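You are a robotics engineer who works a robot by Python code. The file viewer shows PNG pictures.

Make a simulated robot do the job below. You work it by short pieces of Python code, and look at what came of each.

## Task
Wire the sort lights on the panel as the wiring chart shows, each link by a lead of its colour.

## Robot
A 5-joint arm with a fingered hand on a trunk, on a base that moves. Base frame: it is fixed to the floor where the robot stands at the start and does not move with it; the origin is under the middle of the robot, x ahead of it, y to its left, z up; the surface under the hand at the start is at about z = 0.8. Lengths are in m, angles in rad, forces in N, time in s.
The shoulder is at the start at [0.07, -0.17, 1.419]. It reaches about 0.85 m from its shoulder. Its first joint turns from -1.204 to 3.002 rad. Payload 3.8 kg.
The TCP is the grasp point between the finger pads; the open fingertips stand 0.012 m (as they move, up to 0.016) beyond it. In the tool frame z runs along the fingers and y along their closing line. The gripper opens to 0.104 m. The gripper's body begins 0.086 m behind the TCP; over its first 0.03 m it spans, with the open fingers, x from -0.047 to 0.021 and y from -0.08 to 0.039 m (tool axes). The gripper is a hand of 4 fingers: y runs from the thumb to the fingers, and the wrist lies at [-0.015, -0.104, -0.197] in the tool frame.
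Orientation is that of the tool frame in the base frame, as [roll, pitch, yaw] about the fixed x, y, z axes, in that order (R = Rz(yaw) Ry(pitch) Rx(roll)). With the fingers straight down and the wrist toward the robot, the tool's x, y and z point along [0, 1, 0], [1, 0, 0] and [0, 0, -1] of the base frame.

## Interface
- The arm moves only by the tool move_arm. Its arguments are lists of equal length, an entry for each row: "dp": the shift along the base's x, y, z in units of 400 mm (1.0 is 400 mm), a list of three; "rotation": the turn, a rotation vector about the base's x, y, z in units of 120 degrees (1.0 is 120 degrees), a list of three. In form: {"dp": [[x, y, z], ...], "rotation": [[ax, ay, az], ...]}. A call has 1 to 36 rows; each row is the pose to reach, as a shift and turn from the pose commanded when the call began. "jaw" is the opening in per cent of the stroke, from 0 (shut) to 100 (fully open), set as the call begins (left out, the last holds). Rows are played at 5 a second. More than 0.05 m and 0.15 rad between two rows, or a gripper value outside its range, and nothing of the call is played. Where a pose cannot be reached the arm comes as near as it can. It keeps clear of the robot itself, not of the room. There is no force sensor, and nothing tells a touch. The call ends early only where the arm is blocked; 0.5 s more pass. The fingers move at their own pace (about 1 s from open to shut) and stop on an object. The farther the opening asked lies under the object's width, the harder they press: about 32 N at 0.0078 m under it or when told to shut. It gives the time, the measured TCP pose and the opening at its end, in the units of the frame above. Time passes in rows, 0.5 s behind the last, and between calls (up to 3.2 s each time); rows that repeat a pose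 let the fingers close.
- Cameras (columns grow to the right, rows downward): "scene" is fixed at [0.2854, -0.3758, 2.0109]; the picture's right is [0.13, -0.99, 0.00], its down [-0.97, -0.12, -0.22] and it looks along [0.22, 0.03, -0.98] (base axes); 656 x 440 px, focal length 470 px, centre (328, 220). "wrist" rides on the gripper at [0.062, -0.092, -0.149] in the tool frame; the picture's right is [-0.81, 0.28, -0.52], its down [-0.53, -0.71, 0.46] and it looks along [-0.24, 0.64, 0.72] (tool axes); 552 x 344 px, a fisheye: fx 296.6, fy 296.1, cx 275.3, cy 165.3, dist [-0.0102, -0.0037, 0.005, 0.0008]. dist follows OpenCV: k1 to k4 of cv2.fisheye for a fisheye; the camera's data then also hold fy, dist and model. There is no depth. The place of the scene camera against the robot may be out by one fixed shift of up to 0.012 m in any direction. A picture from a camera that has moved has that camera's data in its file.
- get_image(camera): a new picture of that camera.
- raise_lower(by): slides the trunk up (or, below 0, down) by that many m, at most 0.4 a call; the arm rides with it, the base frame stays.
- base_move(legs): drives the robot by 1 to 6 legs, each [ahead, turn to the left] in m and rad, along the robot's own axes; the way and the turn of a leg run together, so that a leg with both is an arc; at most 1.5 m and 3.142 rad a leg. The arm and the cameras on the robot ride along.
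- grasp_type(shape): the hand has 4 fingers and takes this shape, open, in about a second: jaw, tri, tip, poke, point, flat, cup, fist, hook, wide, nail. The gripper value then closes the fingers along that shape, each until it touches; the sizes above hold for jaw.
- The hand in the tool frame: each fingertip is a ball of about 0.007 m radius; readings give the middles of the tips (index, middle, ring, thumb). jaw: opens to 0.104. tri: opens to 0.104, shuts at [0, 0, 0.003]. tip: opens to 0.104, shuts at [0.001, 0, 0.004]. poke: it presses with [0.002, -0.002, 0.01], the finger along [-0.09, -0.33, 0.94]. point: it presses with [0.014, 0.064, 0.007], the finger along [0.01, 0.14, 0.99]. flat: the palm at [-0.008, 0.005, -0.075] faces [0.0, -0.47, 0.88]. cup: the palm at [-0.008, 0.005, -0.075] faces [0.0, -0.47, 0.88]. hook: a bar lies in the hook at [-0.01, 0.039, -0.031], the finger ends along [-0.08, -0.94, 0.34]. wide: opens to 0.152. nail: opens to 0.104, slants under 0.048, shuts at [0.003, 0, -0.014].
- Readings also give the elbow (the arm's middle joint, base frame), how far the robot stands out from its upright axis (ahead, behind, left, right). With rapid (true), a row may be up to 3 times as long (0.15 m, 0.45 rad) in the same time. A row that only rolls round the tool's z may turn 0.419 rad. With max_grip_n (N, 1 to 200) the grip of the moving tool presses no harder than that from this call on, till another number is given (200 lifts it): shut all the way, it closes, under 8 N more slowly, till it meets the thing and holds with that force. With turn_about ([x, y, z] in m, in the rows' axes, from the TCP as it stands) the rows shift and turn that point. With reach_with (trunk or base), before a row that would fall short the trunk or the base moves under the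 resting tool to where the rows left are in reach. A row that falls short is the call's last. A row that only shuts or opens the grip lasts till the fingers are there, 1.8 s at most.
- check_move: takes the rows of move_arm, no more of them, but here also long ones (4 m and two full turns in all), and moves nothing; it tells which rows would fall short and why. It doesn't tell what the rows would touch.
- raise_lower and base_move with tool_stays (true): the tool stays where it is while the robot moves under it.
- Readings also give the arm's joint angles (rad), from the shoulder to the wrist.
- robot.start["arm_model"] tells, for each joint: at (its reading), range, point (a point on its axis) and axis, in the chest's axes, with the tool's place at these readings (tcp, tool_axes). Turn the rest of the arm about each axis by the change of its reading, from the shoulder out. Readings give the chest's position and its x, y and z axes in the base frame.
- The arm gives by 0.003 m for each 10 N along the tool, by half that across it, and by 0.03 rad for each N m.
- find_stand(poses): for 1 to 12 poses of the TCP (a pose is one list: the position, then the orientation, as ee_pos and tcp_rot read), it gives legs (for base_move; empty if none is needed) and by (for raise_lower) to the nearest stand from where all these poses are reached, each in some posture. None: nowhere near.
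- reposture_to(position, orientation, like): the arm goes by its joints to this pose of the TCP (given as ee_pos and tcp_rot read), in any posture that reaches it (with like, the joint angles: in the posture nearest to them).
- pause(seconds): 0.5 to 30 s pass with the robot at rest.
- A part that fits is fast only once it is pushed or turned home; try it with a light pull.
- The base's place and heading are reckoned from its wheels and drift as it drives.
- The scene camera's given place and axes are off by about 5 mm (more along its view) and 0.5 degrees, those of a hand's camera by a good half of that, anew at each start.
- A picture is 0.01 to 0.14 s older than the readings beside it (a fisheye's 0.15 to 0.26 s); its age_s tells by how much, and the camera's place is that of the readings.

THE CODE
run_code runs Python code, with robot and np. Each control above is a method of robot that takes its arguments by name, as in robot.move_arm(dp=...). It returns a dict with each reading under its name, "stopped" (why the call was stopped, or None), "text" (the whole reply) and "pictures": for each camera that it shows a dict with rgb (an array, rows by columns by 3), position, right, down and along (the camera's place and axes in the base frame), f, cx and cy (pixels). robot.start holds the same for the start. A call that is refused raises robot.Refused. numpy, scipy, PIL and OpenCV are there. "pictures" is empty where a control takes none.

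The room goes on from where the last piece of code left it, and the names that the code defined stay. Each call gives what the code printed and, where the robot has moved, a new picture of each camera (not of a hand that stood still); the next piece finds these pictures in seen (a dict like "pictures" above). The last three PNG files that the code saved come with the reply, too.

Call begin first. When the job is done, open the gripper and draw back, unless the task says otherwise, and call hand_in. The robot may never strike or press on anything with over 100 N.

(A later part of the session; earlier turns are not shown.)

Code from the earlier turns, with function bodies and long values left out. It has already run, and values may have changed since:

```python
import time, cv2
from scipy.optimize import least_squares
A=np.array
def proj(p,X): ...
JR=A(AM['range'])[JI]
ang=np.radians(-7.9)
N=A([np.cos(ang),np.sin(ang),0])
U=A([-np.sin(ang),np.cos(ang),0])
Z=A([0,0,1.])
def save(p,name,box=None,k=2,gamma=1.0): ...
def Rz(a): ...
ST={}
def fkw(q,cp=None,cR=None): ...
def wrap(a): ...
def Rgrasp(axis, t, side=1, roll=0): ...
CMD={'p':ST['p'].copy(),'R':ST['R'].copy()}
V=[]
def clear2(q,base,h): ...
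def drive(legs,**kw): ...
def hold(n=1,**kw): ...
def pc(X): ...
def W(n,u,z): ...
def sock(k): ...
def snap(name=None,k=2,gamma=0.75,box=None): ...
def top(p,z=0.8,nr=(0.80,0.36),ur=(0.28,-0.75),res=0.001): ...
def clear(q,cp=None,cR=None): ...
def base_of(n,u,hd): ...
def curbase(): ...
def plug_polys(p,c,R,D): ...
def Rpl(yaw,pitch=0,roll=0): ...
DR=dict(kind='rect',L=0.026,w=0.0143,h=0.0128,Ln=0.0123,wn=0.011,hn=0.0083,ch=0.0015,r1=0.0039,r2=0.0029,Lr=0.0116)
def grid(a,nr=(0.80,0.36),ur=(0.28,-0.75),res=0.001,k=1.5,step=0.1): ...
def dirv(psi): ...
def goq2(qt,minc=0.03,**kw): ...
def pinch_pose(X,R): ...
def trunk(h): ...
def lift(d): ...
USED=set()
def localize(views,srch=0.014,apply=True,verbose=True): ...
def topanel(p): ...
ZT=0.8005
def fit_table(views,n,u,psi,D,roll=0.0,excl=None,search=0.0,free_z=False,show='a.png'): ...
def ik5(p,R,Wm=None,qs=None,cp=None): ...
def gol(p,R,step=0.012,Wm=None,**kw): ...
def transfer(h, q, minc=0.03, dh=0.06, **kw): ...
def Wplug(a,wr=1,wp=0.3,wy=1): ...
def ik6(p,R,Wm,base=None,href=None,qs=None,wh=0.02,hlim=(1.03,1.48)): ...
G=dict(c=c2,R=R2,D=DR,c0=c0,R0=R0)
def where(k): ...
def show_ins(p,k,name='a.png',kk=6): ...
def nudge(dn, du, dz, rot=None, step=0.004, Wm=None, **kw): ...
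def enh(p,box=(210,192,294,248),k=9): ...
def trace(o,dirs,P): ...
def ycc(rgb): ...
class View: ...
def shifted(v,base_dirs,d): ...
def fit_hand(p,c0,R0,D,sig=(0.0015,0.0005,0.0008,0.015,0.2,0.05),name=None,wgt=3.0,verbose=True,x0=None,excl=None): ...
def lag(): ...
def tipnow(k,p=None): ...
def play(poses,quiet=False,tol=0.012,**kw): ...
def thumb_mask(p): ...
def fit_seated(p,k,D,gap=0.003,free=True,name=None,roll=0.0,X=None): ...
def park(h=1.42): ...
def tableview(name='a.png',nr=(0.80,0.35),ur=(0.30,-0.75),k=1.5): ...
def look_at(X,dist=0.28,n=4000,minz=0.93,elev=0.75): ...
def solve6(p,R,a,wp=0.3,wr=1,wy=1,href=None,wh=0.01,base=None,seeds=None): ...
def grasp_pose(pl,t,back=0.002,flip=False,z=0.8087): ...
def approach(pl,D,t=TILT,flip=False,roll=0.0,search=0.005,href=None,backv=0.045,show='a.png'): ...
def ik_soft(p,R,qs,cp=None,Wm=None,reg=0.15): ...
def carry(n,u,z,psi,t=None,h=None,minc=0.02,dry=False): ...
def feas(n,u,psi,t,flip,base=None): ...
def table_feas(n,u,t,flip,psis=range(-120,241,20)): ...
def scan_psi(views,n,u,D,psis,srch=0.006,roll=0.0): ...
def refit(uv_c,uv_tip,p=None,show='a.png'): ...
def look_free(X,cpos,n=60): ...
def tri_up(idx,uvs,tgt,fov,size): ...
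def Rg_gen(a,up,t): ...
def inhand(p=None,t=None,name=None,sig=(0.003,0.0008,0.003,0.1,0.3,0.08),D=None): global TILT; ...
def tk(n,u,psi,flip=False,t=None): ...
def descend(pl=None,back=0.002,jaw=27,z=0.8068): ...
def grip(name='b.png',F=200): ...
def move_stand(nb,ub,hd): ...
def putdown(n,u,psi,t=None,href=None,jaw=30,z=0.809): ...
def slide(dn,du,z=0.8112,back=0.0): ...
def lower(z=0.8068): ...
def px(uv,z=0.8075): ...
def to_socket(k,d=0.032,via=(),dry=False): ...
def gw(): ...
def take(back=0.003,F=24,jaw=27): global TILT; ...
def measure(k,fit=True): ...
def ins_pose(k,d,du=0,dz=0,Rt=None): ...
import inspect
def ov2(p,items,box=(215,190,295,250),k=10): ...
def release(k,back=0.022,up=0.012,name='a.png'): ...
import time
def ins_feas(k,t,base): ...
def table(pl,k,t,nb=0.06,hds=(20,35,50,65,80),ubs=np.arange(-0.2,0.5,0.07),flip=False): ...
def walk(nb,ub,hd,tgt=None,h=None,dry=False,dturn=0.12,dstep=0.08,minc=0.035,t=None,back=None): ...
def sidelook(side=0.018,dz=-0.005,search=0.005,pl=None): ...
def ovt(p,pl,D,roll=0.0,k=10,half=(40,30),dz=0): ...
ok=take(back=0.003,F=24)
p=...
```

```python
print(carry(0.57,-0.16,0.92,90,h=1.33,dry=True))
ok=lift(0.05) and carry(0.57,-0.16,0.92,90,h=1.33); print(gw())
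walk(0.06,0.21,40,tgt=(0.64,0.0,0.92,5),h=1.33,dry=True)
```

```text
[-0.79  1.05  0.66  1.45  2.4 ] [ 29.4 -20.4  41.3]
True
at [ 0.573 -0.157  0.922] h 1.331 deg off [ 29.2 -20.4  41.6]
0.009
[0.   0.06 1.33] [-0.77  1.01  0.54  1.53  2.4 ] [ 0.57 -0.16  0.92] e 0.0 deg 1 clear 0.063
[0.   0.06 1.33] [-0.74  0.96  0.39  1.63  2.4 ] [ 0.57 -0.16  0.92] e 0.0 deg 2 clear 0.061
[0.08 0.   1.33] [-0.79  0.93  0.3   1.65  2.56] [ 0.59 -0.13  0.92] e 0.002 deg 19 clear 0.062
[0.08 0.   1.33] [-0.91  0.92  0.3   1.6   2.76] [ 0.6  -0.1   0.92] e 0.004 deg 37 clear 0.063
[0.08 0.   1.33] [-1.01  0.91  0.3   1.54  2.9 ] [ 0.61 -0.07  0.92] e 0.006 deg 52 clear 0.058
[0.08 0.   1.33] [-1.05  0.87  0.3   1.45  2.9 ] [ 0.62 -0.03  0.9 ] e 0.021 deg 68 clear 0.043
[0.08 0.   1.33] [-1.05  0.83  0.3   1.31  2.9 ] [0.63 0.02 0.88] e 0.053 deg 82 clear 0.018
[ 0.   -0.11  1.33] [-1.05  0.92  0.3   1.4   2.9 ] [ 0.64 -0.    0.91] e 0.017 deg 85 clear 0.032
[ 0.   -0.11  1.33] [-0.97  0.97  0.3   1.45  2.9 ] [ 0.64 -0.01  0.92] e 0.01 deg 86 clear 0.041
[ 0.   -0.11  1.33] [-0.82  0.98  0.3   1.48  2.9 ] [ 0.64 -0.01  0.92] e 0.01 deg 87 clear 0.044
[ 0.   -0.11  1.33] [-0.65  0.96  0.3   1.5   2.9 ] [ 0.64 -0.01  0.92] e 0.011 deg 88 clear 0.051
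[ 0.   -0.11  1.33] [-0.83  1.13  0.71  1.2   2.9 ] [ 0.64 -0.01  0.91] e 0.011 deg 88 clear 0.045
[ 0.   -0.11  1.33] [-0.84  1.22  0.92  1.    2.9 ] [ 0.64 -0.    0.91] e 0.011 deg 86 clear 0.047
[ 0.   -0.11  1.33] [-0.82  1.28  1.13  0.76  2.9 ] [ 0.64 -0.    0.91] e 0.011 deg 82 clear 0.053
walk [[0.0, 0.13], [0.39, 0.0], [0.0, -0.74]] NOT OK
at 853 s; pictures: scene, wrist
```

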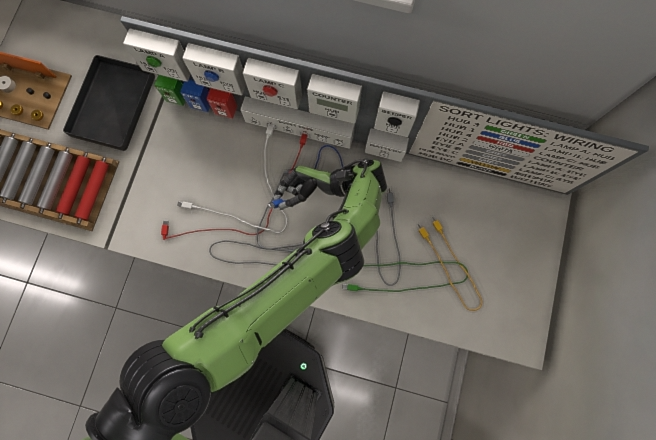

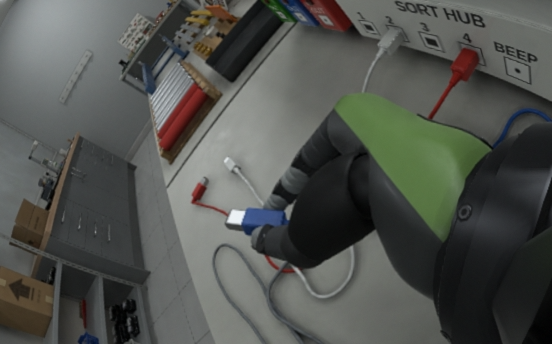

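```python
def base_legs(nb,ub,hd):
    cb=A(curbase()); tb=A(base_of(nb,ub,np.radians(hd))); d=tb[:2]-cb[:2]; dist=np.linalg.norm(d); opts=[]
    if dist<0.01: opts=[[[0,wrap(tb[2]-cb[2])]]]
    else:
        for sg in (1,-1):
            a=np.arctan2(sg*d[1],sg*d[0]); opts.append([[0,wrap(a-cb[2])],[sg*dist,0],[0,wrap(tb[2]-a)]])
    opts.sort(key=lambda l:sum(abs(x[1]) for x in l)); return cb,tb,opts[0]
def walk(nb,ub,hd,tgt,h=None,dry=False,dturn=0.12,dstep=0.08,minc=0.035,t=None,bump=0.0,qf=None,hmid=0.0,via=None):
    cb,tb,legs=base_legs(nb,ub,hd); steps=[]
    for s_,a in legs:
        K=int(np.ceil(max(abs(s_)/dstep,abs(a)/dturn)-1e-6))
        if abs(s_)+abs(a)>0.006: steps+=[[s_/K,a/K]]*K
    p0=ST['p'].copy(); h0=ST['cp'][2]; av=dirv(np.radians(tgt[3])); R1=Rgrasp(av,G['t'] if t is None else t); p1,_=pinch_pose(W(*tgt[:3]),R1)
    if qf is None:
        s_=solve6(p1,R1,av,base=tb,wp=1,href=h or 1.35,wh=0.05 if h else 0.004,seeds=[A([-0.1,0.92,1.2,-1.0,2.45]),A([-0.4,1.06,1.7,-1.0,2.4]),A([-0.8,1.3,1.2,0.9,1.9])])
        if s_ is None: print('no end pose'); return False
        _,h,qf,er=s_; print('end h',round(h,3),np.round(qf,2),np.round(er))
    wt=A([abs(s_)+0.03*abs(a) for s_,a in steps]); fr=np.cumsum(wt)/wt.sum(); wt=A([abs(s_)+0.35*abs(a) for s_,a in steps]); fq=np.cumsum(wt)/wt.sum()
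    b=cb.copy(); q0_=ST['q'].copy(); q=q0_.copy(); plan=[]; ok=True; hp=h0; lo,hi=JR[:,0]+.1,JR[:,1]-.1; lo[2]=0.3; lo[1]=0.25; lo[4]=0.3
    for (s_,a),f,g in zip(steps,fr,fq):
        b0=b.copy(); b=b+A([s_*np.cos(b[2]),s_*np.sin(b[2]),a]); hk=min(1.485,h0+(h-h0)*g+hmid*np.sin(np.pi*g)); cp=A([b[0],b[1],hk]); cR=Rz(b[2]); pk=p0+(p1-p0)*f+Z*bump*np.sin(np.pi*g); qs=q.copy(); qr=q0_+(qf-q0_)*g
        if via is not None: pk=pk+(via[0]*N+via[1]*U)*np.sin(np.pi*f)
        q=least_squares(lambda q:np.r_[(fkw(q,cp,cR)[0]-pk)*25,(q-qr)*[0.3,0.5,0.5,1,1.5]],np.clip(qs,lo+1e-3,hi-1e-3),bounds=(lo,hi)).x; qm=(q+qs)/2; a_,B,_=fkw(q,cp,cR)
        m=min(min(clear2(qm,b0,min(hp,hk))),min(clear2(qm,b,min(hp,hk))),min(clear2(q,b,min(hp,hk)))); e=np.linalg.norm(a_-pk); plan.append((s_,a,hk,qm,q)); hp=hk; x=B@G['R'][:,0]
        if dry: print(np.round([s_,a,hk],2),np.round(q,2),np.round(pc(a_)[0],2),'e',round(e,3),'psi',round(np.degrees(np.arctan2(x@U,x@N))),'up',round(np.degrees(np.arcsin(x[2]))),'clear',round(m,3))
        if m<min(minc,min(clear(ST['q']))-0.01) or e>0.06: ok=False
    if dry or not ok: print('walk',np.round(legs,2).tolist(),'ok' if ok else 'NOT OK'); return ok
    for i,(s_,a,hk,qm,q) in enumerate(plan):
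        if np.abs(qm-ST['q']).max()>0.01 and not goq2(qm,0.0): return False
        r=drive([[float(s_),float(a)]])
        if r['stopped']: return False
        if abs(hk-ST['cp'][2])>0.02 or (i==len(plan)-1 and abs(hk-ST['cp'][2])>0.002): trunk(hk)
        if G.get('D') is not None and gw()<0.003: print('LOST'); return False
    ok=goq2(plan[-1][4],0.0); print('walked',np.round(pc(ST['cp'])[0],3),round(np.degrees(curbase()[2]-ang),1),'tool',np.round(pc(ST['p'])[0],3),'gw',gw()); return ok
walk(0.06,0.21,40,tgt=(0.64,0.0,0.91,5),dry=True,bump=0.02,hmid=0.06)
```

```text
end h 1.306 [-0.57  1.04  2.08 -1.68  2.95] [-0.  1. -0.]
[0.   0.06 1.34] [-0.94  1.12  0.72  1.37  2.42] [ 0.57 -0.16  0.92] e 0.0 psi 137 up 17 clear 0.053
[0.   0.06 1.34] [-1.05  1.15  0.74  1.33  2.44] [ 0.57 -0.16  0.92] e 0.001 psi 139 up 11 clear 0.042
[0.08 0.   1.36] [-1.05  1.06  0.65  1.33  2.51] [ 0.59 -0.12  0.93] e 0.004 psi 129 up 10 clear 0.04
[0.08 0.   1.37] [-1.05  0.99  0.56  1.32  2.57] [ 0.6  -0.09  0.93] e 0.008 psi 120 up 7 clear 0.049
[0.08 0.   1.38] [-1.05  0.92  0.46  1.31  2.63] [ 0.61 -0.07  0.93] e 0.011 psi 111 up 3 clear 0.058
[0.08 0.   1.38] [-1.05  0.87  0.35  1.29  2.69] [ 0.63 -0.04  0.92] e 0.014 psi 103 up -2 clear 0.055
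[0.08 0.   1.37] [-1.05  0.82  0.3   1.21  2.75] [ 0.64 -0.    0.9 ] e 0.031 psi 95 up -8 clear 0.048
[ 0.   -0.11  1.36] [-1.05  0.91  0.37  1.24  2.77] [ 0.64 -0.01  0.91] e 0.019 psi 94 up -3 clear 0.036
[ 0.   -0.11  1.36] [-1.05  1.    0.5   1.2   2.8 ] [ 0.64 -0.    0.91] e 0.021 psi 94 up 0 clear 0.034
[ 0.   -0.11  1.35] [-1.05  1.1   0.64  1.14  2.82] [ 0.65 -0.    0.91] e 0.022 psi 93 up 2 clear 0.033
[ 0.   -0.11  1.34] [-1.05  1.21  0.78  1.05  2.85] [0.65 0.   0.9 ] e 0.024 psi 93 up 3 clear 0.032
[ 0.   -0.11  1.33] [-1.05  1.32  0.93  0.93  2.88] [0.65 0.   0.9 ] e 0.027 psi 92 up 3 clear 0.032
[ 0.   -0.11  1.32] [-1.05  1.44  1.09  0.77  2.9 ] [0.65 0.01 0.89] e 0.031 psi 91 up 0 clear 0.033
[ 0.   -0.11  1.31] [-1.01  1.53  1.27  0.54  2.9 ] [0.65 0.01 0.88] e 0.037 psi 87 up -2 clear 0.027
walk [[0.0, 0.13], [0.39, 0.0], [0.0, -0.74]] NOT OK
at 853 s; pictures: none, as the robot has not moved
```

```python
from scipy.sparse import lil_matrix
def end_pose(tgt,tb,t=None,h=None,flip=False):
    av=dirv(np.radians(tgt[3])); R1=Rgrasp(av,G['t'] if t is None else t); p1,_=pinch_pose(W(*tgt[:3]),R1)
    s_=solve6(p1,R1,av,base=tb,wp=1,href=h or 1.3,wh=0.05 if h else 0.004,seeds=[A([-0.1,0.92,1.2,-1.0,2.45]),A([-0.4,1.06,1.7,-1.0,2.4]),A([-0.8,1.3,1.2,0.9,1.9])])
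    if s_ is None: print('no end pose'); return None
    print('end h',round(s_[1],3),np.round(s_[2],2),np.round(s_[3])); return s_[1],s_[2]
def walk(stand,tgt,h=None,dry=False,dturn=0.12,dstep=0.08,minc=0.03,t=None,bump=0.0,end=None,extra=5,pre=0,via=None,wpos=10):
    if stand is None: cb=tb=A(curbase()); legs=[]
    else: cb,tb,legs=base_legs(*stand)
    steps=[[0,0]]*pre
    for s_,a in legs:
        K=int(np.ceil(max(abs(s_)/dstep,abs(a)/dturn)-1e-6))
        if abs(s_)+abs(a)>0.006: steps+=[[s_/K,a/K]]*K
    steps+=[[0,0]]*extra; K=len(steps)
    end=end_pose(tgt,tb,t,h) if end is None else end
    if end is None: return False
    hf,qf=end; B_=[cb.copy()]
    for s_,a in steps: b=B_[-1]; B_.append(b+A([s_*np.cos(b[2]),s_*np.sin(b[2]),a]))
    x0=np.r_[ST['q'],ST['cp'][2]]; x1=np.r_[qf,hf]; FK=lambda x,b:fkw(x[:5],A([b[0],b[1],x[5]]),Rz(b[2])); p0=ST['p'].copy(); p1=FK(x1,B_[-1])[0]
    wt=A([abs(s_)+0.02 for s_,a in steps]); fr=np.r_[0,np.cumsum(wt)/wt.sum()]; PD=[p0+(p1-p0)*f+(Z*bump+(0 if via is None else via[0]*N+via[1]*U))*np.sin(np.pi*f) for f in fr]
    lo,hi=np.r_[JR[:,0]+.08,1.04],np.r_[JR[:,1]-.08,1.485]; lo[2]=0.25; lo[1]=0.25; lo[4]=0.3; ws=A([1.5,1.5,1,1,1.5,4])
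    def f(y):
        X=np.vstack([x0,y.reshape(-1,6),x1]); out=[]
        for k in range(1,K):
            a_,B,_=FK(X[k],B_[k]); d=a_-PD[k]; c=A(clear2(X[k,:5],B_[k],X[k,5]))
            out+=[d[0]*wpos,d[1]*wpos,d[2]*(2*wpos if d[2]<0 else 0.7*wpos),80*np.linalg.norm(np.minimum(c-0.055,0)),0.7*(B@G['R'][:,0])[2]]
        return np.r_[out,(np.diff(X,axis=0)*ws).ravel()]
    S=lil_matrix((5*(K-1)+6*K,6*(K-1)),dtype=int)
    for k in range(K-1):
        S[5*k:5*k+5,6*k:6*k+6]=1
        for j in range(6): S[5*(K-1)+6*k+j,6*k+j]=1; S[5*(K-1)+6*(k+1)+j,6*k+j]=1
    y0=np.clip(np.linspace(x0,x1,K+1)[1:-1],lo+1e-3,hi-1e-3).ravel()
    y=least_squares(f,y0,jac_sparsity=S,bounds=(np.tile(lo,K-1),np.tile(hi,K-1)),max_nfev=60).x; X=np.vstack([x0,y.reshape(-1,6),x1]); ok=True; need=min(minc,min(clear(ST['q']))-0.01,min(clear2(qf,B_[-1],hf))-0.01); out=[]
    for k in range(1,K+1):
        qm=(X[k,:5]+X[k-1,:5])/2; m=min(min(clear2(qm,b,hh)) for b in (B_[k-1],B_[k]) for hh in (X[k-1,5],X[k,5])); m=min(m,min(clear2(X[k,:5],B_[k],X[k,5]))); a_,B,_=FK(X[k],B_[k]); x=B@G['R'][:,0]
        out.append(f"{np.round(steps[k-1],2).tolist()} h {X[k,5]:.2f} {np.round(X[k,:5],2).tolist()} {np.round(pc(a_)[0],2).tolist()} psi {np.degrees(np.arctan2(x@U,x@N)):.0f} up {np.degrees(np.arcsin(x[2])):.0f} c {m:.3f}")
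        if m<need: ok=False
    WK.update(X=X,steps=steps,ok=ok,at=ST['r']['time'] if 'time' in ST['r'] else None)
    if dry or not ok: print('\n'.join(out)); print('walk',np.round(legs,2).tolist(),'ok' if ok else 'NOT OK'); return ok
    return dowalk()
WK={}
def dowalk(held=True):
    X,steps=WK['X'],WK['steps']; WK['steps']=None
    for k,(s_,a) in enumerate(steps,1):
        qm=(X[k,:5]+X[k-1,:5])/2
        if np.abs(qm-ST['q']).max()>0.01 and not goq2(qm,0.0): return False
        if abs(s_)+abs(a)>0 and drive([[float(s_),float(a)]])['stopped']: return False
        if abs(X[k,5]-ST['cp'][2])>(0.012 if k<len(steps) else 0.002): trunk(X[k,5])
        if held and gw()<0.003: print('LOST'); return False
    ok=goq2(X[-1,:5],0.0); print('walked',np.round(pc(ST['cp'])[0],3),round(np.degrees(curbase()[2]-ang),1),'tool',np.round(pc(ST['p'])[0],3),'gw',gw()); return ok
t0=time.time(); walk((0.06,0.15,44),(0.68,-0.01,0.89,0),dry=True,bump=0.03); print(time.time()-t0)
```

```text
end h 1.264 [-0.35  0.95  2.01 -1.84  2.86] [0. 0. 0.]
[0.0, 0.1] h 1.37 [-0.87, 1.02, 0.65, 1.31, 2.44] [0.58, -0.15, 0.92] psi 130 up 15 c 0.063
[0.07, 0.0] h 1.40 [-0.94, 0.98, 0.63, 1.22, 2.49] [0.59, -0.13, 0.93] psi 122 up 9 c 0.068
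[0.07, 0.0] h 1.42 [-0.98, 0.94, 0.6, 1.14, 2.55] [0.6, -0.12, 0.94] psi 114 up 4 c 0.074
[0.07, 0.0] h 1.44 [-1.01, 0.89, 0.57, 1.06, 2.61] [0.62, -0.1, 0.94] psi 106 up -2 c 0.068
[0.07, 0.0] h 1.45 [-1.04, 0.85, 0.55, 0.96, 2.67] [0.63, -0.08, 0.94] psi 98 up -8 c 0.061
[0.07, 0.0] h 1.46 [-1.05, 0.81, 0.54, 0.82, 2.73] [0.64, -0.05, 0.93] psi 90 up -14 c 0.054
[0.0, -0.11] h 1.47 [-1.0, 0.85, 0.65, 0.7, 2.78] [0.65, -0.05, 0.93] psi 83 up -11 c 0.047
[0.0, -0.11] h 1.48 [-0.95, 0.89, 0.78, 0.55, 2.82] [0.65, -0.05, 0.92] psi 76 up -9 c 0.052
[0.0, -0.11] h 1.48 [-0.9, 0.93, 0.94, 0.36, 2.86] [0.65, -0.04, 0.92] psi 68 up -7 c 0.059
[0.0, -0.11] h 1.48 [-0.83, 0.94, 1.11, 0.13, 2.88] [0.66, -0.04, 0.92] psi 60 up -5 c 0.068
[0.0, -0.11] h 1.47 [-0.76, 0.95, 1.29, -0.13, 2.9] [0.66, -0.04, 0.91] psi 50 up -4 c 0.062
[0.0, -0.11] h 1.45 [-0.68, 0.94, 1.48, -0.4, 2.91] [0.66, -0.03, 0.91] psi 40 up -2 c 0.056
[0, 0] h 1.43 [-0.65, 0.94, 1.61, -0.71, 2.92] [0.67, -0.03, 0.91] psi 33 up -5 c 0.059
[0, 0] h 1.40 [-0.6, 0.93, 1.73, -1.02, 2.92] [0.67, -0.02, 0.9] psi 25 up -7 c 0.055
[0, 0] h 1.36 [-0.53, 0.93, 1.84, -1.31, 2.92] [0.67, -0.02, 0.9] psi 17 up -7 c 0.052
[0, 0] h 1.32 [-0.44, 0.94, 1.93, -1.59, 2.89] [0.68, -0.01, 0.9] psi 10 up -7 c 0.050
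[0, 0] h 1.26 [-0.35, 0.95, 2.01, -1.84, 2.86] [0.68, -0.01, 0.89] psi 4 up -6 c 0.049
walk [[0.0, 0.1], [0.33, 0.0], [0.0, -0.64]] ok
2.205188274383545
at 853 s; pictures: none, as the robot has not moved
```

```python
ok=walk((0.06,0.18,43),(0.68,-0.015,0.885,0),bump=0.03)
if ok:
    hold(1); p=snap(); localize([p],0.014); c,R=fit_hand(p,G['c0'],G['R0'],G['D'],sig=(0.0015,0.0005,0.0008,0.015,0.2,0.03)); G.update(c=c,R=R); save(ov2(p,[(c,R,G['D'])],k=8),'a.png',k=1)
```

```text
end h 1.288 [-0.43  0.97  1.93 -1.7   2.92] [0. 0. 0.]
walked [0.059 0.175 1.285] 43.4 tool [ 0.677 -0.012  0.891] gw 0.0097
loc ['EC', 'H1', 'H3', 'HDC'] shift mm [-0.6 -1.7 -0.5] yaw deg 0.22 rms 0.08 sig [0.5 0.5 0.5 1.6]
in hand: centre [ 4.5 -0.4 -1.7] roll,pitch,yaw [0.3 1.3 3.7] tip [29.8  1.2 -2.2] cost 0.12
at 906 s; pictures: scene, wrist, a.png
```

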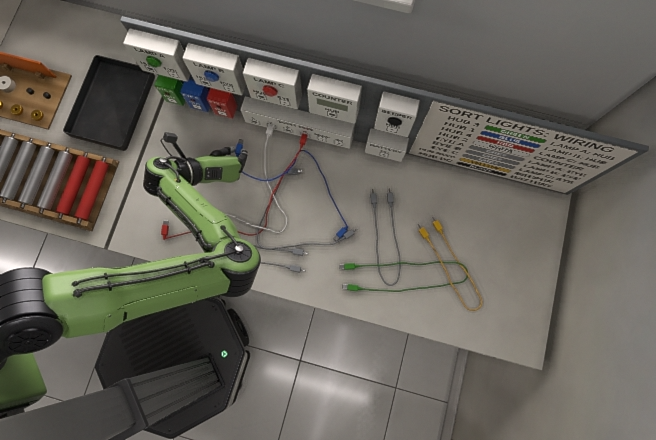

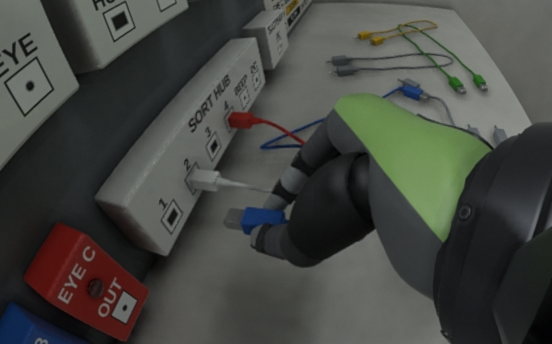

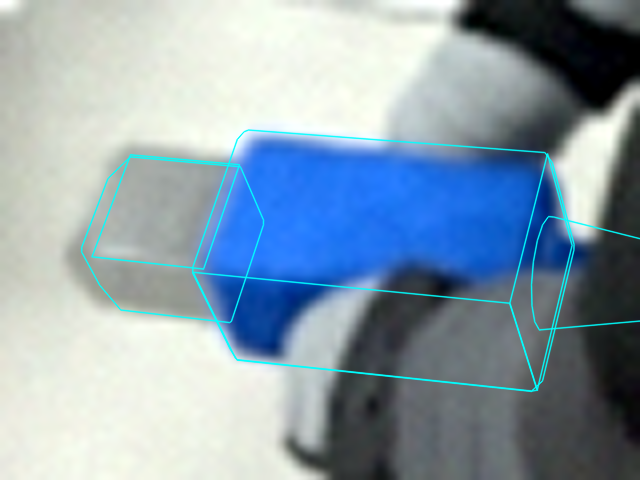

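```python
def near_socket(k,d=0.03):
    pi_,Ri=ins_pose(k,-0.003); h,q,B,ep,er=ik6(pi_,Ri,Wplug(N,1,1,1),href=ST['cp'][2],qs=ST['q'],wh=0.003,hlim=(1.03,1.485)); print('insert h',round(h,3),np.round(q,2),np.round(er,1))
    if np.abs(er).max()>3 or q[2]<0.25: print('poor stand'); return False
    cp=ST['cp'].copy(); cp[2]=h; qp=ik5(ins_pose(k,d+0.012,dz=0.004)[0],Ri,qs=q,cp=cp)
    return transfer(h,qp,minc=0.02,dh=0.02) and gol(ins_pose(k,d)[0],Ri,Wm=Wplug(N,1,1,1))
def lineup(k,refit=True):
    hold(1); p,t,e=measure(k,fit=refit); im=[ov2(p,[(G['c'],G['R'],G['D'])],k=6)]
    nudge(-0.012-t[0],-t[1],-t[2],-e*0.7); hold(1); p,t,e=measure(k,fit=False)
    nudge(-0.004-t[0],-t[1]*0.8,-t[2]*0.8,-e*0.5); hold(1); p,t,e=measure(k,fit=False); im.append(ov2(p,[(G['c'],G['R'],G['D'])],k=6))
    save(np.hstack(im),'b.png',k=1); show_ins(p,k); print(lag()); return p,t,e
if near_socket('H1'): p,t,e=lineup('H1')
```

```text
insert h 1.24 [-0.18  0.95  1.71 -1.67  2.77] [0. 0. 0.]
 seen ['H1', 'H3'] shift [ 0.  -0.1  0.1]
in hand: centre [ 4.6 -0.6 -1.7] roll,pitch,yaw [0.4 3.  3.6] tip [29.9  1.  -3. ] cost 0.14
 tip to socket mm (n,u,z) [-30.8   0.5   0.3] angles [-0.3  1.1 -0.2]
 seen ['H1', 'H3'] shift [-0.2  0.4  0.2]
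 tip to socket mm (n,u,z) [-11.1   0.8   0.3] angles [0.5 0.6 0.2]
 seen ['H1', 'H3'] shift [ 0.4  2.3 -0.3]
 tip to socket mm (n,u,z) [-5.1 -0.2 -0.4] angles [0.5 0.7 0.3]
[-0.8  3.5  0.1]
at 915 s; pictures: scene, wrist, b.png, a.png
```

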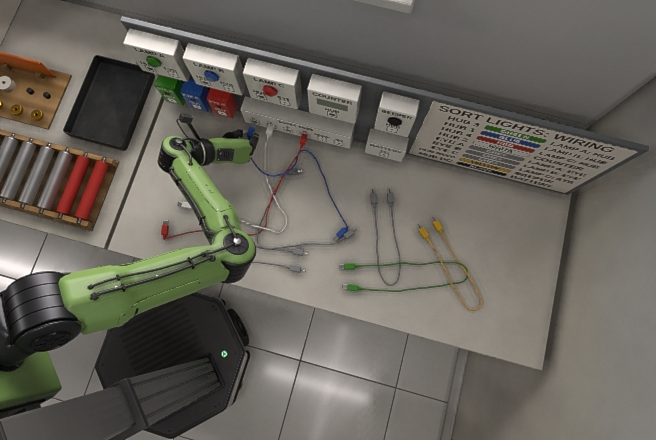

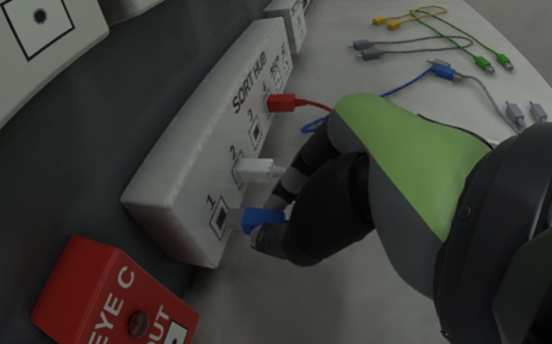

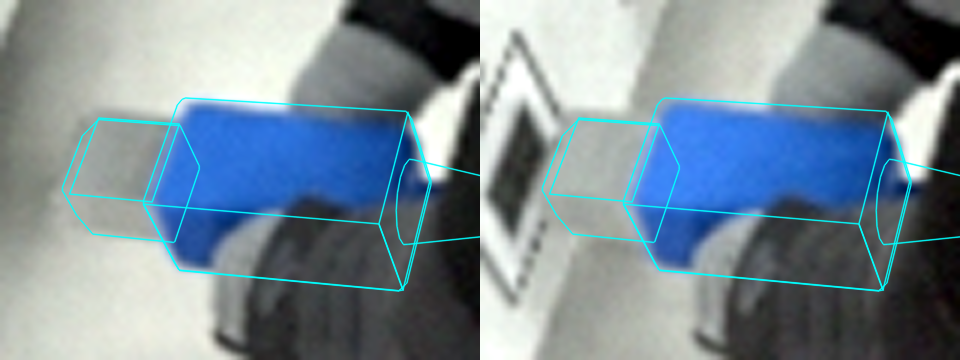

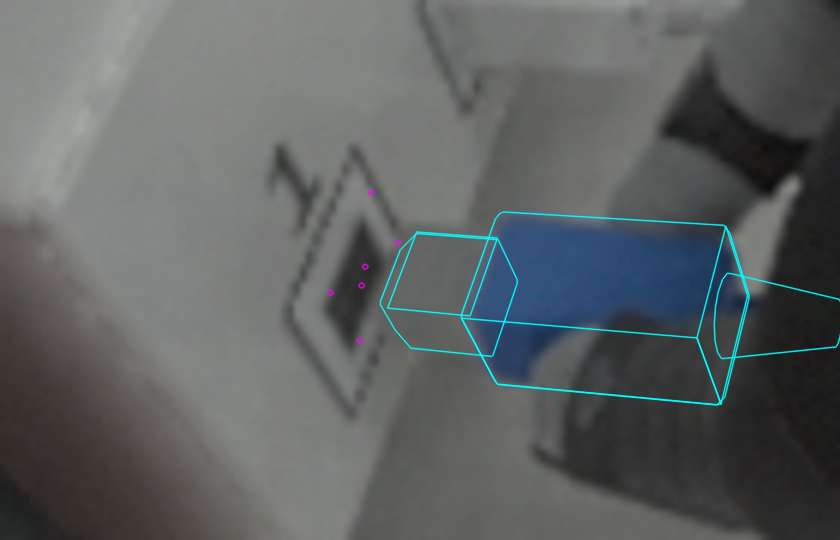

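```python
def enter(k,t,steps=(0.0035,0.003,0.003),lim=3.0):
    ims=[]
    for i,s_ in enumerate(steps):
        nudge(s_,-t[1]*0.6*(i==0),-t[2]*0.6*(i==0)); print(lag(),where(k),gw()); hold(1); p=snap(); ims.append(enh(p,box=(205,185,300,260),k=5))
        if lag()[0]<-lim: break
    save(np.hstack(ims),'a.png',k=1); return p
p=enter('H1',t)
```

```text
[-0.8  2.7  0.4] (array([-1.2,  1.4, -0.2]), array([0.6, 0.7, 0.3])) 0.0097
[-1.2  0.6  0.2] (array([ 1.3, -0.7, -0.3]), array([0.6, 0.8, 0.3])) 0.0097
[-1.3  1.9  2.1] (array([4.2, 0.5, 1.5]), array([0.8, 0.8, 0.2])) 0.0095
at 918 s; pictures: scene, wrist, a.png
```

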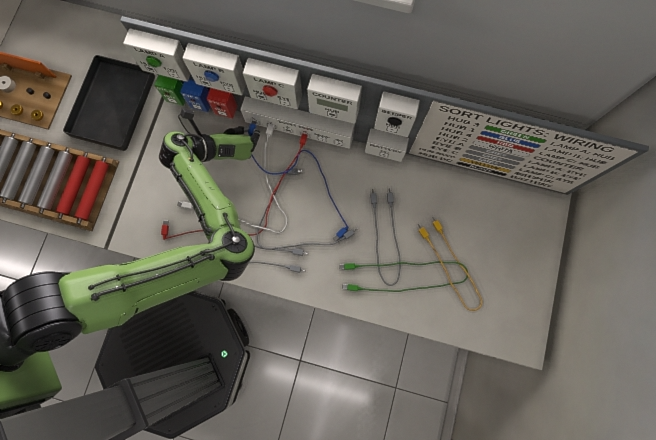

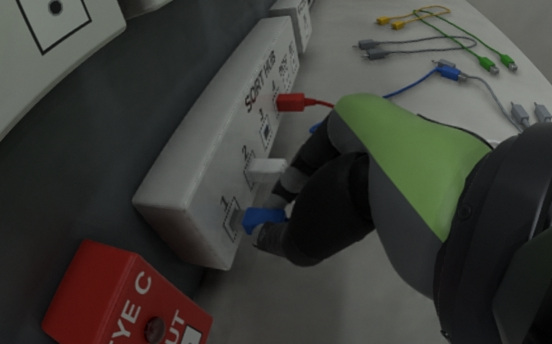

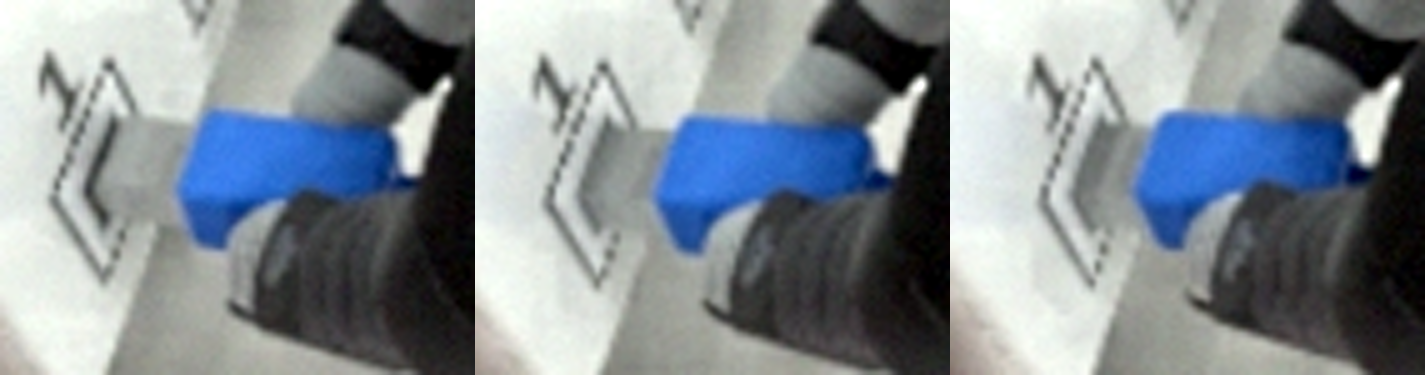

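```python
def seat(k,nmax=8,goal=14.8,lim=8.0,du=0.0006,dz=0.0002,step=0.0022,firm=True):
    if firm: hold(2,jaw=0,max_grip_n=200)
    ims=[]
    for i in range(nmax):
        nudge(step,du,dz); print(lag(),where(k),gw()); p=snap(); ims.append(enh(p,box=(215,190,300,255),k=4))
        if lag()[0]<-lim or gw()<0.004 or where(k)[0][0]>goal: break
    hold(1); p=snap(); ims.append(enh(p,box=(215,190,300,255),k=4)); ims=ims[-8:]
    while len(ims)%4: ims.append(ims[-1]*0)
    save(np.vstack([np.hstack(ims[i:i+4]) for i in range(0,len(ims),4)]),'a.png',k=1); return p
p=seat('H1')
```

```text
[-1.9  1.4  0.7] (array([5.8, 0.6, 0.2]), array([0.8, 1. , 0.2])) 0.0093
[-3.8  2.3  1.8] (array([6.1, 1.9, 1.6]), array([ 0.9,  1. , -0.1])) 0.0084
[-4.3  1.5  1.6] (array([7.8, 1.7, 1.6]), array([ 0.9,  1. , -0.1])) 0.0084
[-2.7  1.   0.4] (array([11.6,  1.8,  0.6]), array([ 1. ,  1.1, -0.1])) 0.0082
[-6.8 -0.1  0.8] (array([9.7, 1.2, 1.2]), array([ 1.1,  1.3, -0.3])) 0.0082
[-7.1  0.4  0.5] (array([11.6,  2.2,  1.2]), array([ 1.2,  1.3, -0.2])) 0.0077
[-8.3 -0.2  2.1] (array([12.6,  2.3,  2.8]), array([ 1. ,  1.5, -0.2])) 0.0069
at 923 s; pictures: scene, wrist, a.png
```

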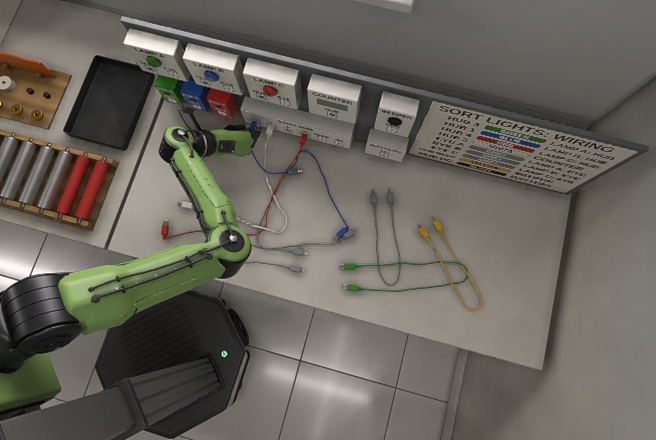

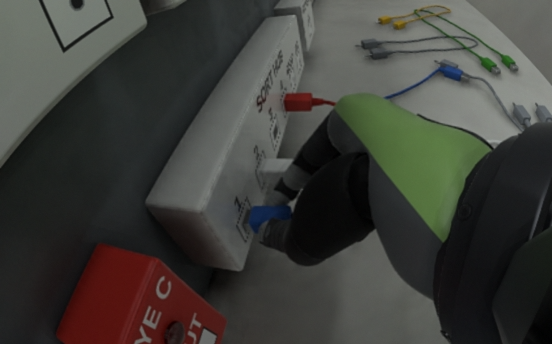

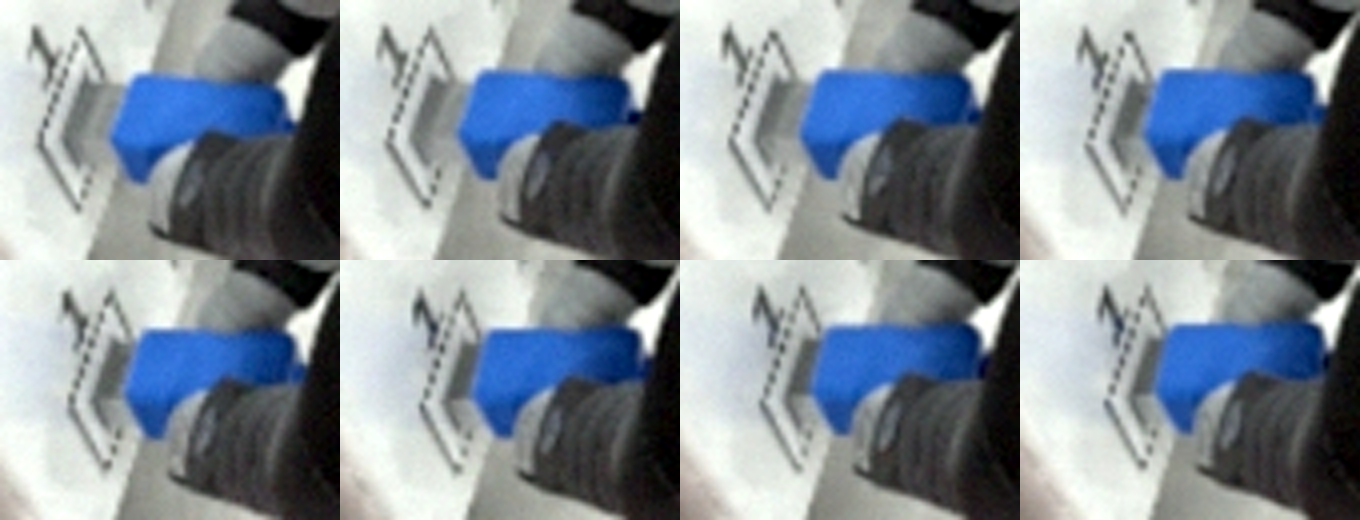

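```python
p=seat('H1',nmax=2,lim=10,goal=15.5,du=0.0005,dz=-0.0003,step=0.0018,firm=False)
```

```text
[-9.  -0.9  2.1] (array([13.7,  1.9,  2.6]), array([ 1.1,  1.5, -0.3])) 0.0075
[-8.4  0.6  2.6] (array([16.1,  3.7,  2.6]), array([ 1.3,  1.9, -0.5])) 0.0069
at 925 s; pictures: scene, wrist, a.png
```

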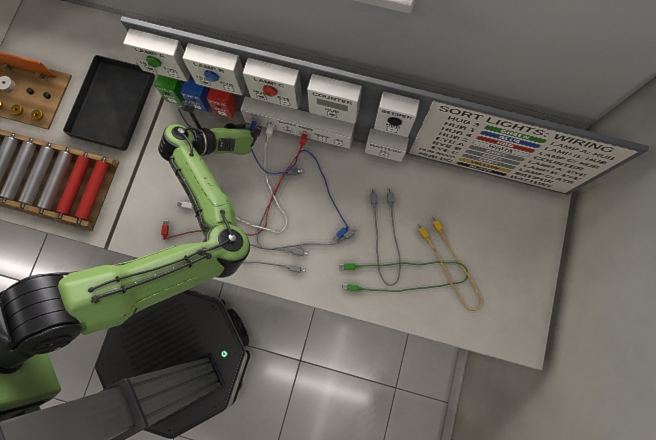

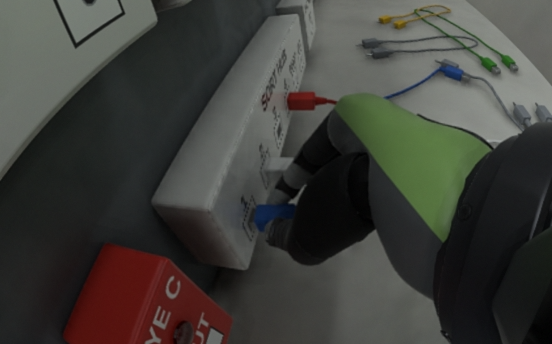

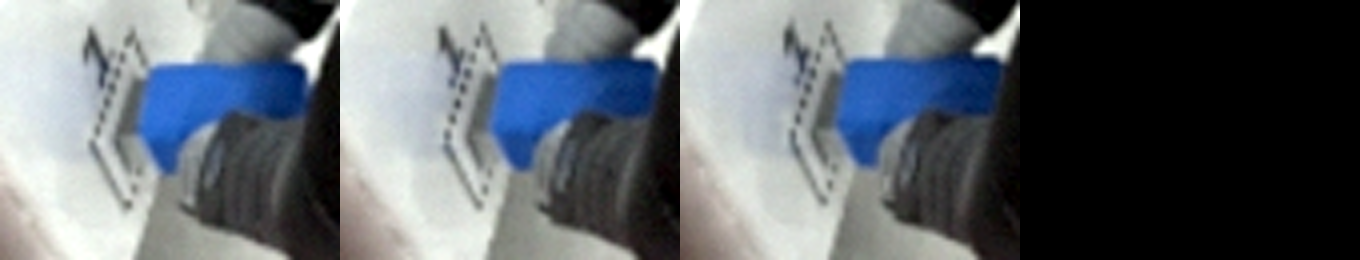

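```python
def regrip(k,back=0.004,t=None,gap=0.004,dz=0.0):
    l=lag()*1e-3; nudge(min(0,l[0])*0.95,0,0); hold(3,jaw=27); t=G['t'] if t is None else t; D=G['D']
    Rg=Rgrasp(N,t); pg,_=pinch_pose(sock(k)-(gap+D['L']/2+back)*N+dz*Z,Rg); Wm=Wplug(N,1,1,1)
    gol(pg-0.006*N+0.003*Z,Rg,Wm=Wm); hold(1); p=snap(); U0=set(USED); USED.add(k); x,X=fit_seated(p,k,D,gap=gap,name='b.png'); USED.discard(k) if k not in U0 else None
    gap=float(np.clip(x[0],0,0.008)); ctr=X-(gap+D['L']/2)*N; pg,_=pinch_pose(ctr-back*N+dz*Z,Rg); off=p['tp']-CMD['p']
    gol(pg-off,Rg,Wm=Wm); hold(2,jaw=0,max_grip_n=10); hold(2,jaw=0,max_grip_n=200)
    G['c']=Rg.T@(ctr-pg); G['R']=Rg.T@np.stack([N,U,Z],1)@Rpl(0,0,G['roll']); print('regripped',gw(),lag(),where(k)); return gap
regrip('H1',gap=0.0035)
```

```text
seen ['H3'] shift [1.2 0.2 0.2]
H1 gap mm 3.7 off [-0.1  0.1] pitch,yaw [0.7 1.1] cost 0.1
regripped 0.0081 [-0.3  1.6  1.9] (array([ 9.6, -1. ,  0.3]), array([-1.5, -1.2, -0.5]))
at 932 s; pictures: scene, wrist, b.png
```

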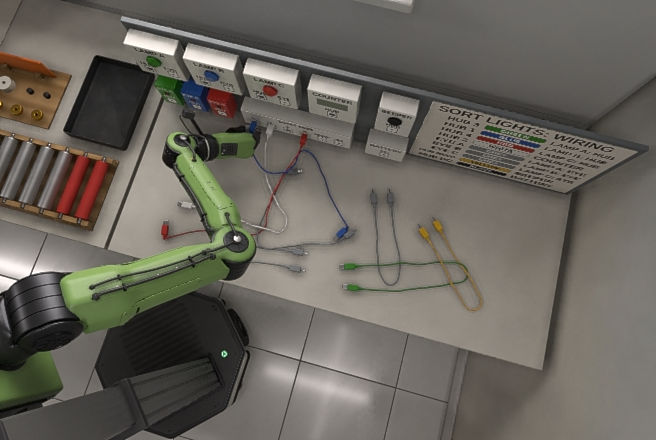

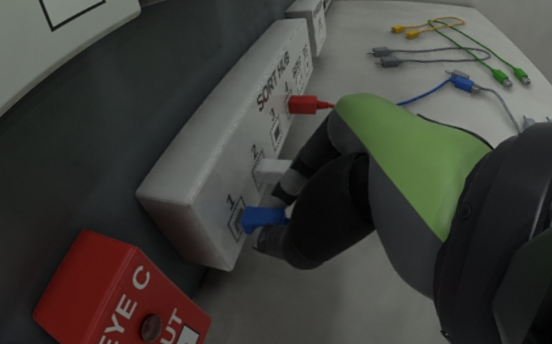

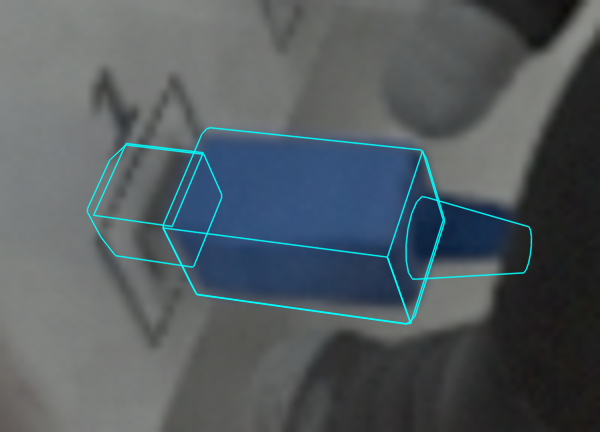

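```python
p=seat('H1',nmax=6,lim=9,goal=16,du=0.0007,dz=0.0,step=0.0022,firm=False)
```

```text
[-1.7  0.7  2.5] (array([10.4, -1.2,  0.7]), array([-1.5, -1.1, -0.5])) 0.0081
[-3.6  0.3  2.5] (array([10.7, -1.2,  0.9]), array([-1.4, -1.2, -0.8])) 0.008
[-6.7 -1.   1.2] (array([ 9.8, -1.7, -0.6]), array([-1.5, -0.8, -0.7])) 0.0083
[-7.8 -0.6  1.4] (array([10.9, -0.7, -0.3]), array([-1.4, -0.7, -0.7])) 0.0079
[-6.7 -0.7  1.8] (array([14.2, -0.1, -0. ]), array([-1.4, -0.5, -0.8])) 0.008
[-7.3 -1.6  1.1] (array([15.8, -0.4, -0.7]), array([-1.1, -0.6, -0.9])) 0.007
at 935 s; pictures: scene, wrist, a.png
```

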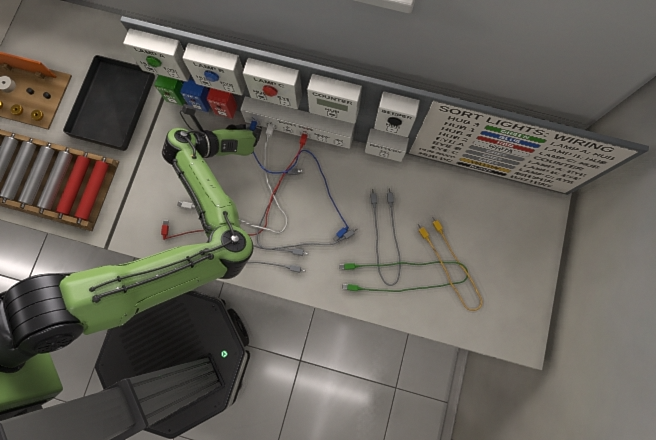

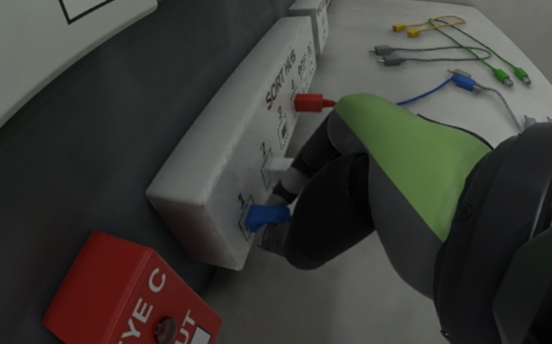

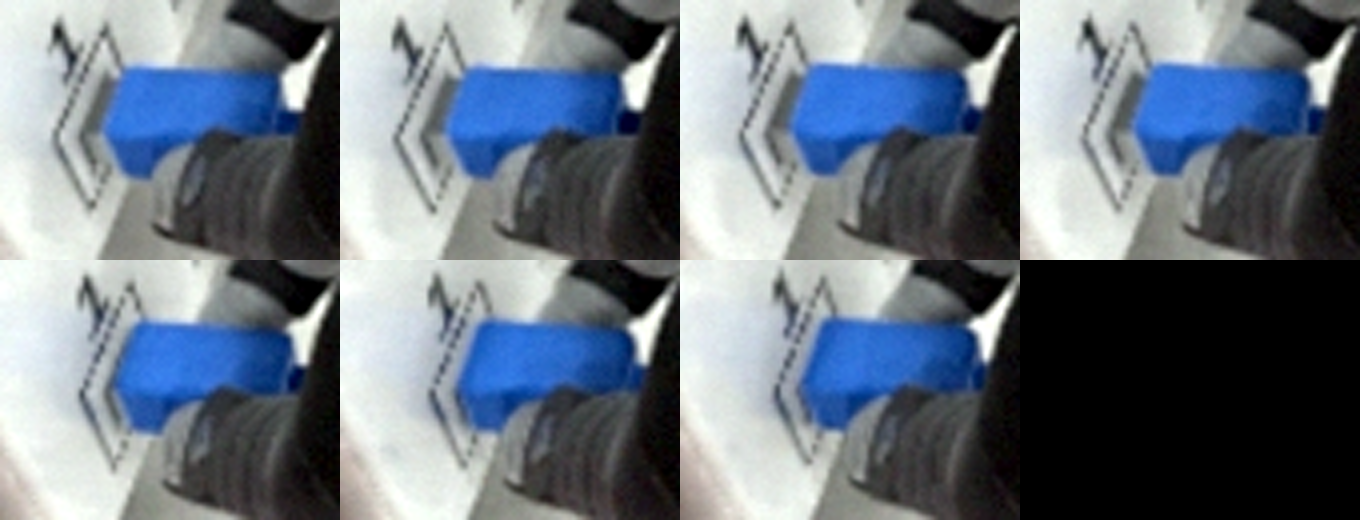

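```python
nudge(0.0015,0.0005,0); print(lag(),where('H1'))
p,x=release('H1'); save(enh(p,box=(170,140,310,270),k=5),'b.png',k=1)
```

```text
[-7.9 -0.9  2.7] (array([16.7,  0.8,  1. ]), array([-1. , -0.5, -1.1]))
unloaded [-1.5 -0.9 -0.4]
 seen ['H3'] shift [-0.4 -0.1 -0. ]
H1 gap mm -0.2 off [-0.1  0.1] pitch,yaw [0.4 0.5] cost 0.12
at 939 s; pictures: scene, wrist, a.png, b.png
```

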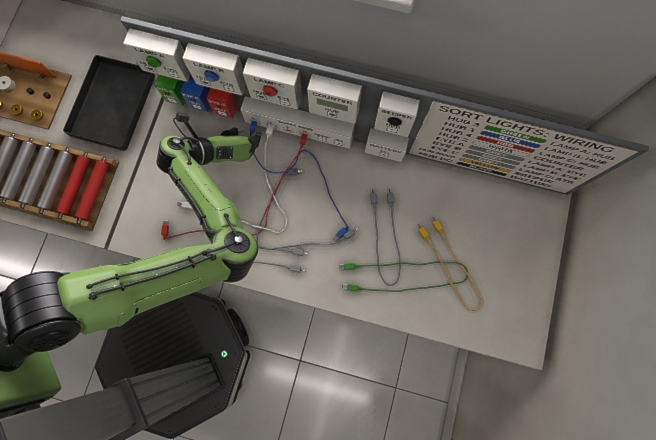

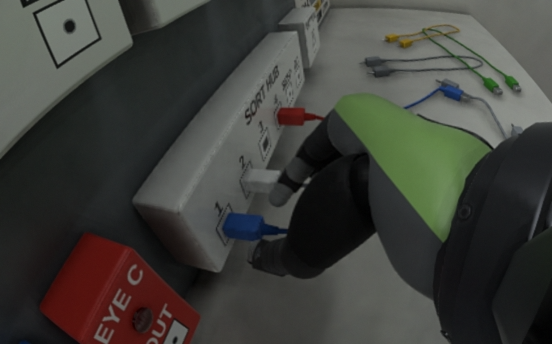

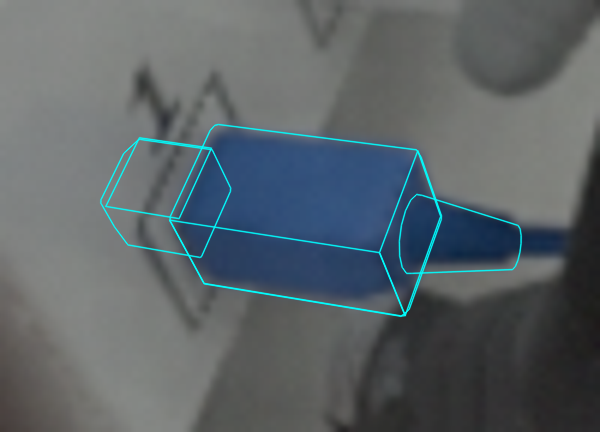

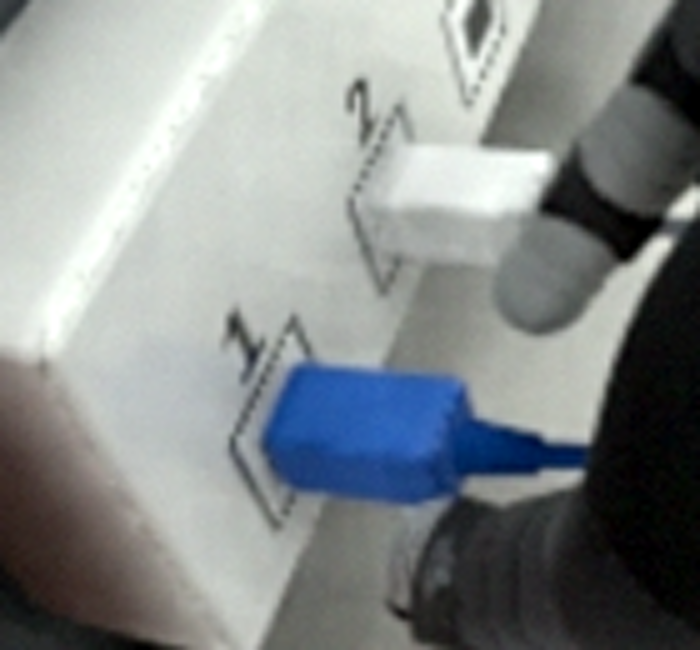

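```python
def away():
    gol(CMD['p']-0.03*N+0.05*Z,CMD['R'],step=0.015); return park()
away(); sc=tableview()
save(grid(top(sc,z=0.807,nr=(0.66,0.46),ur=(-0.22,-0.44)),nr=(0.66,0.46),ur=(-0.22,-0.44),k=4),'b.png',k=1)
```

```text
at 951 s; pictures: scene, wrist, a.png, b.png
```

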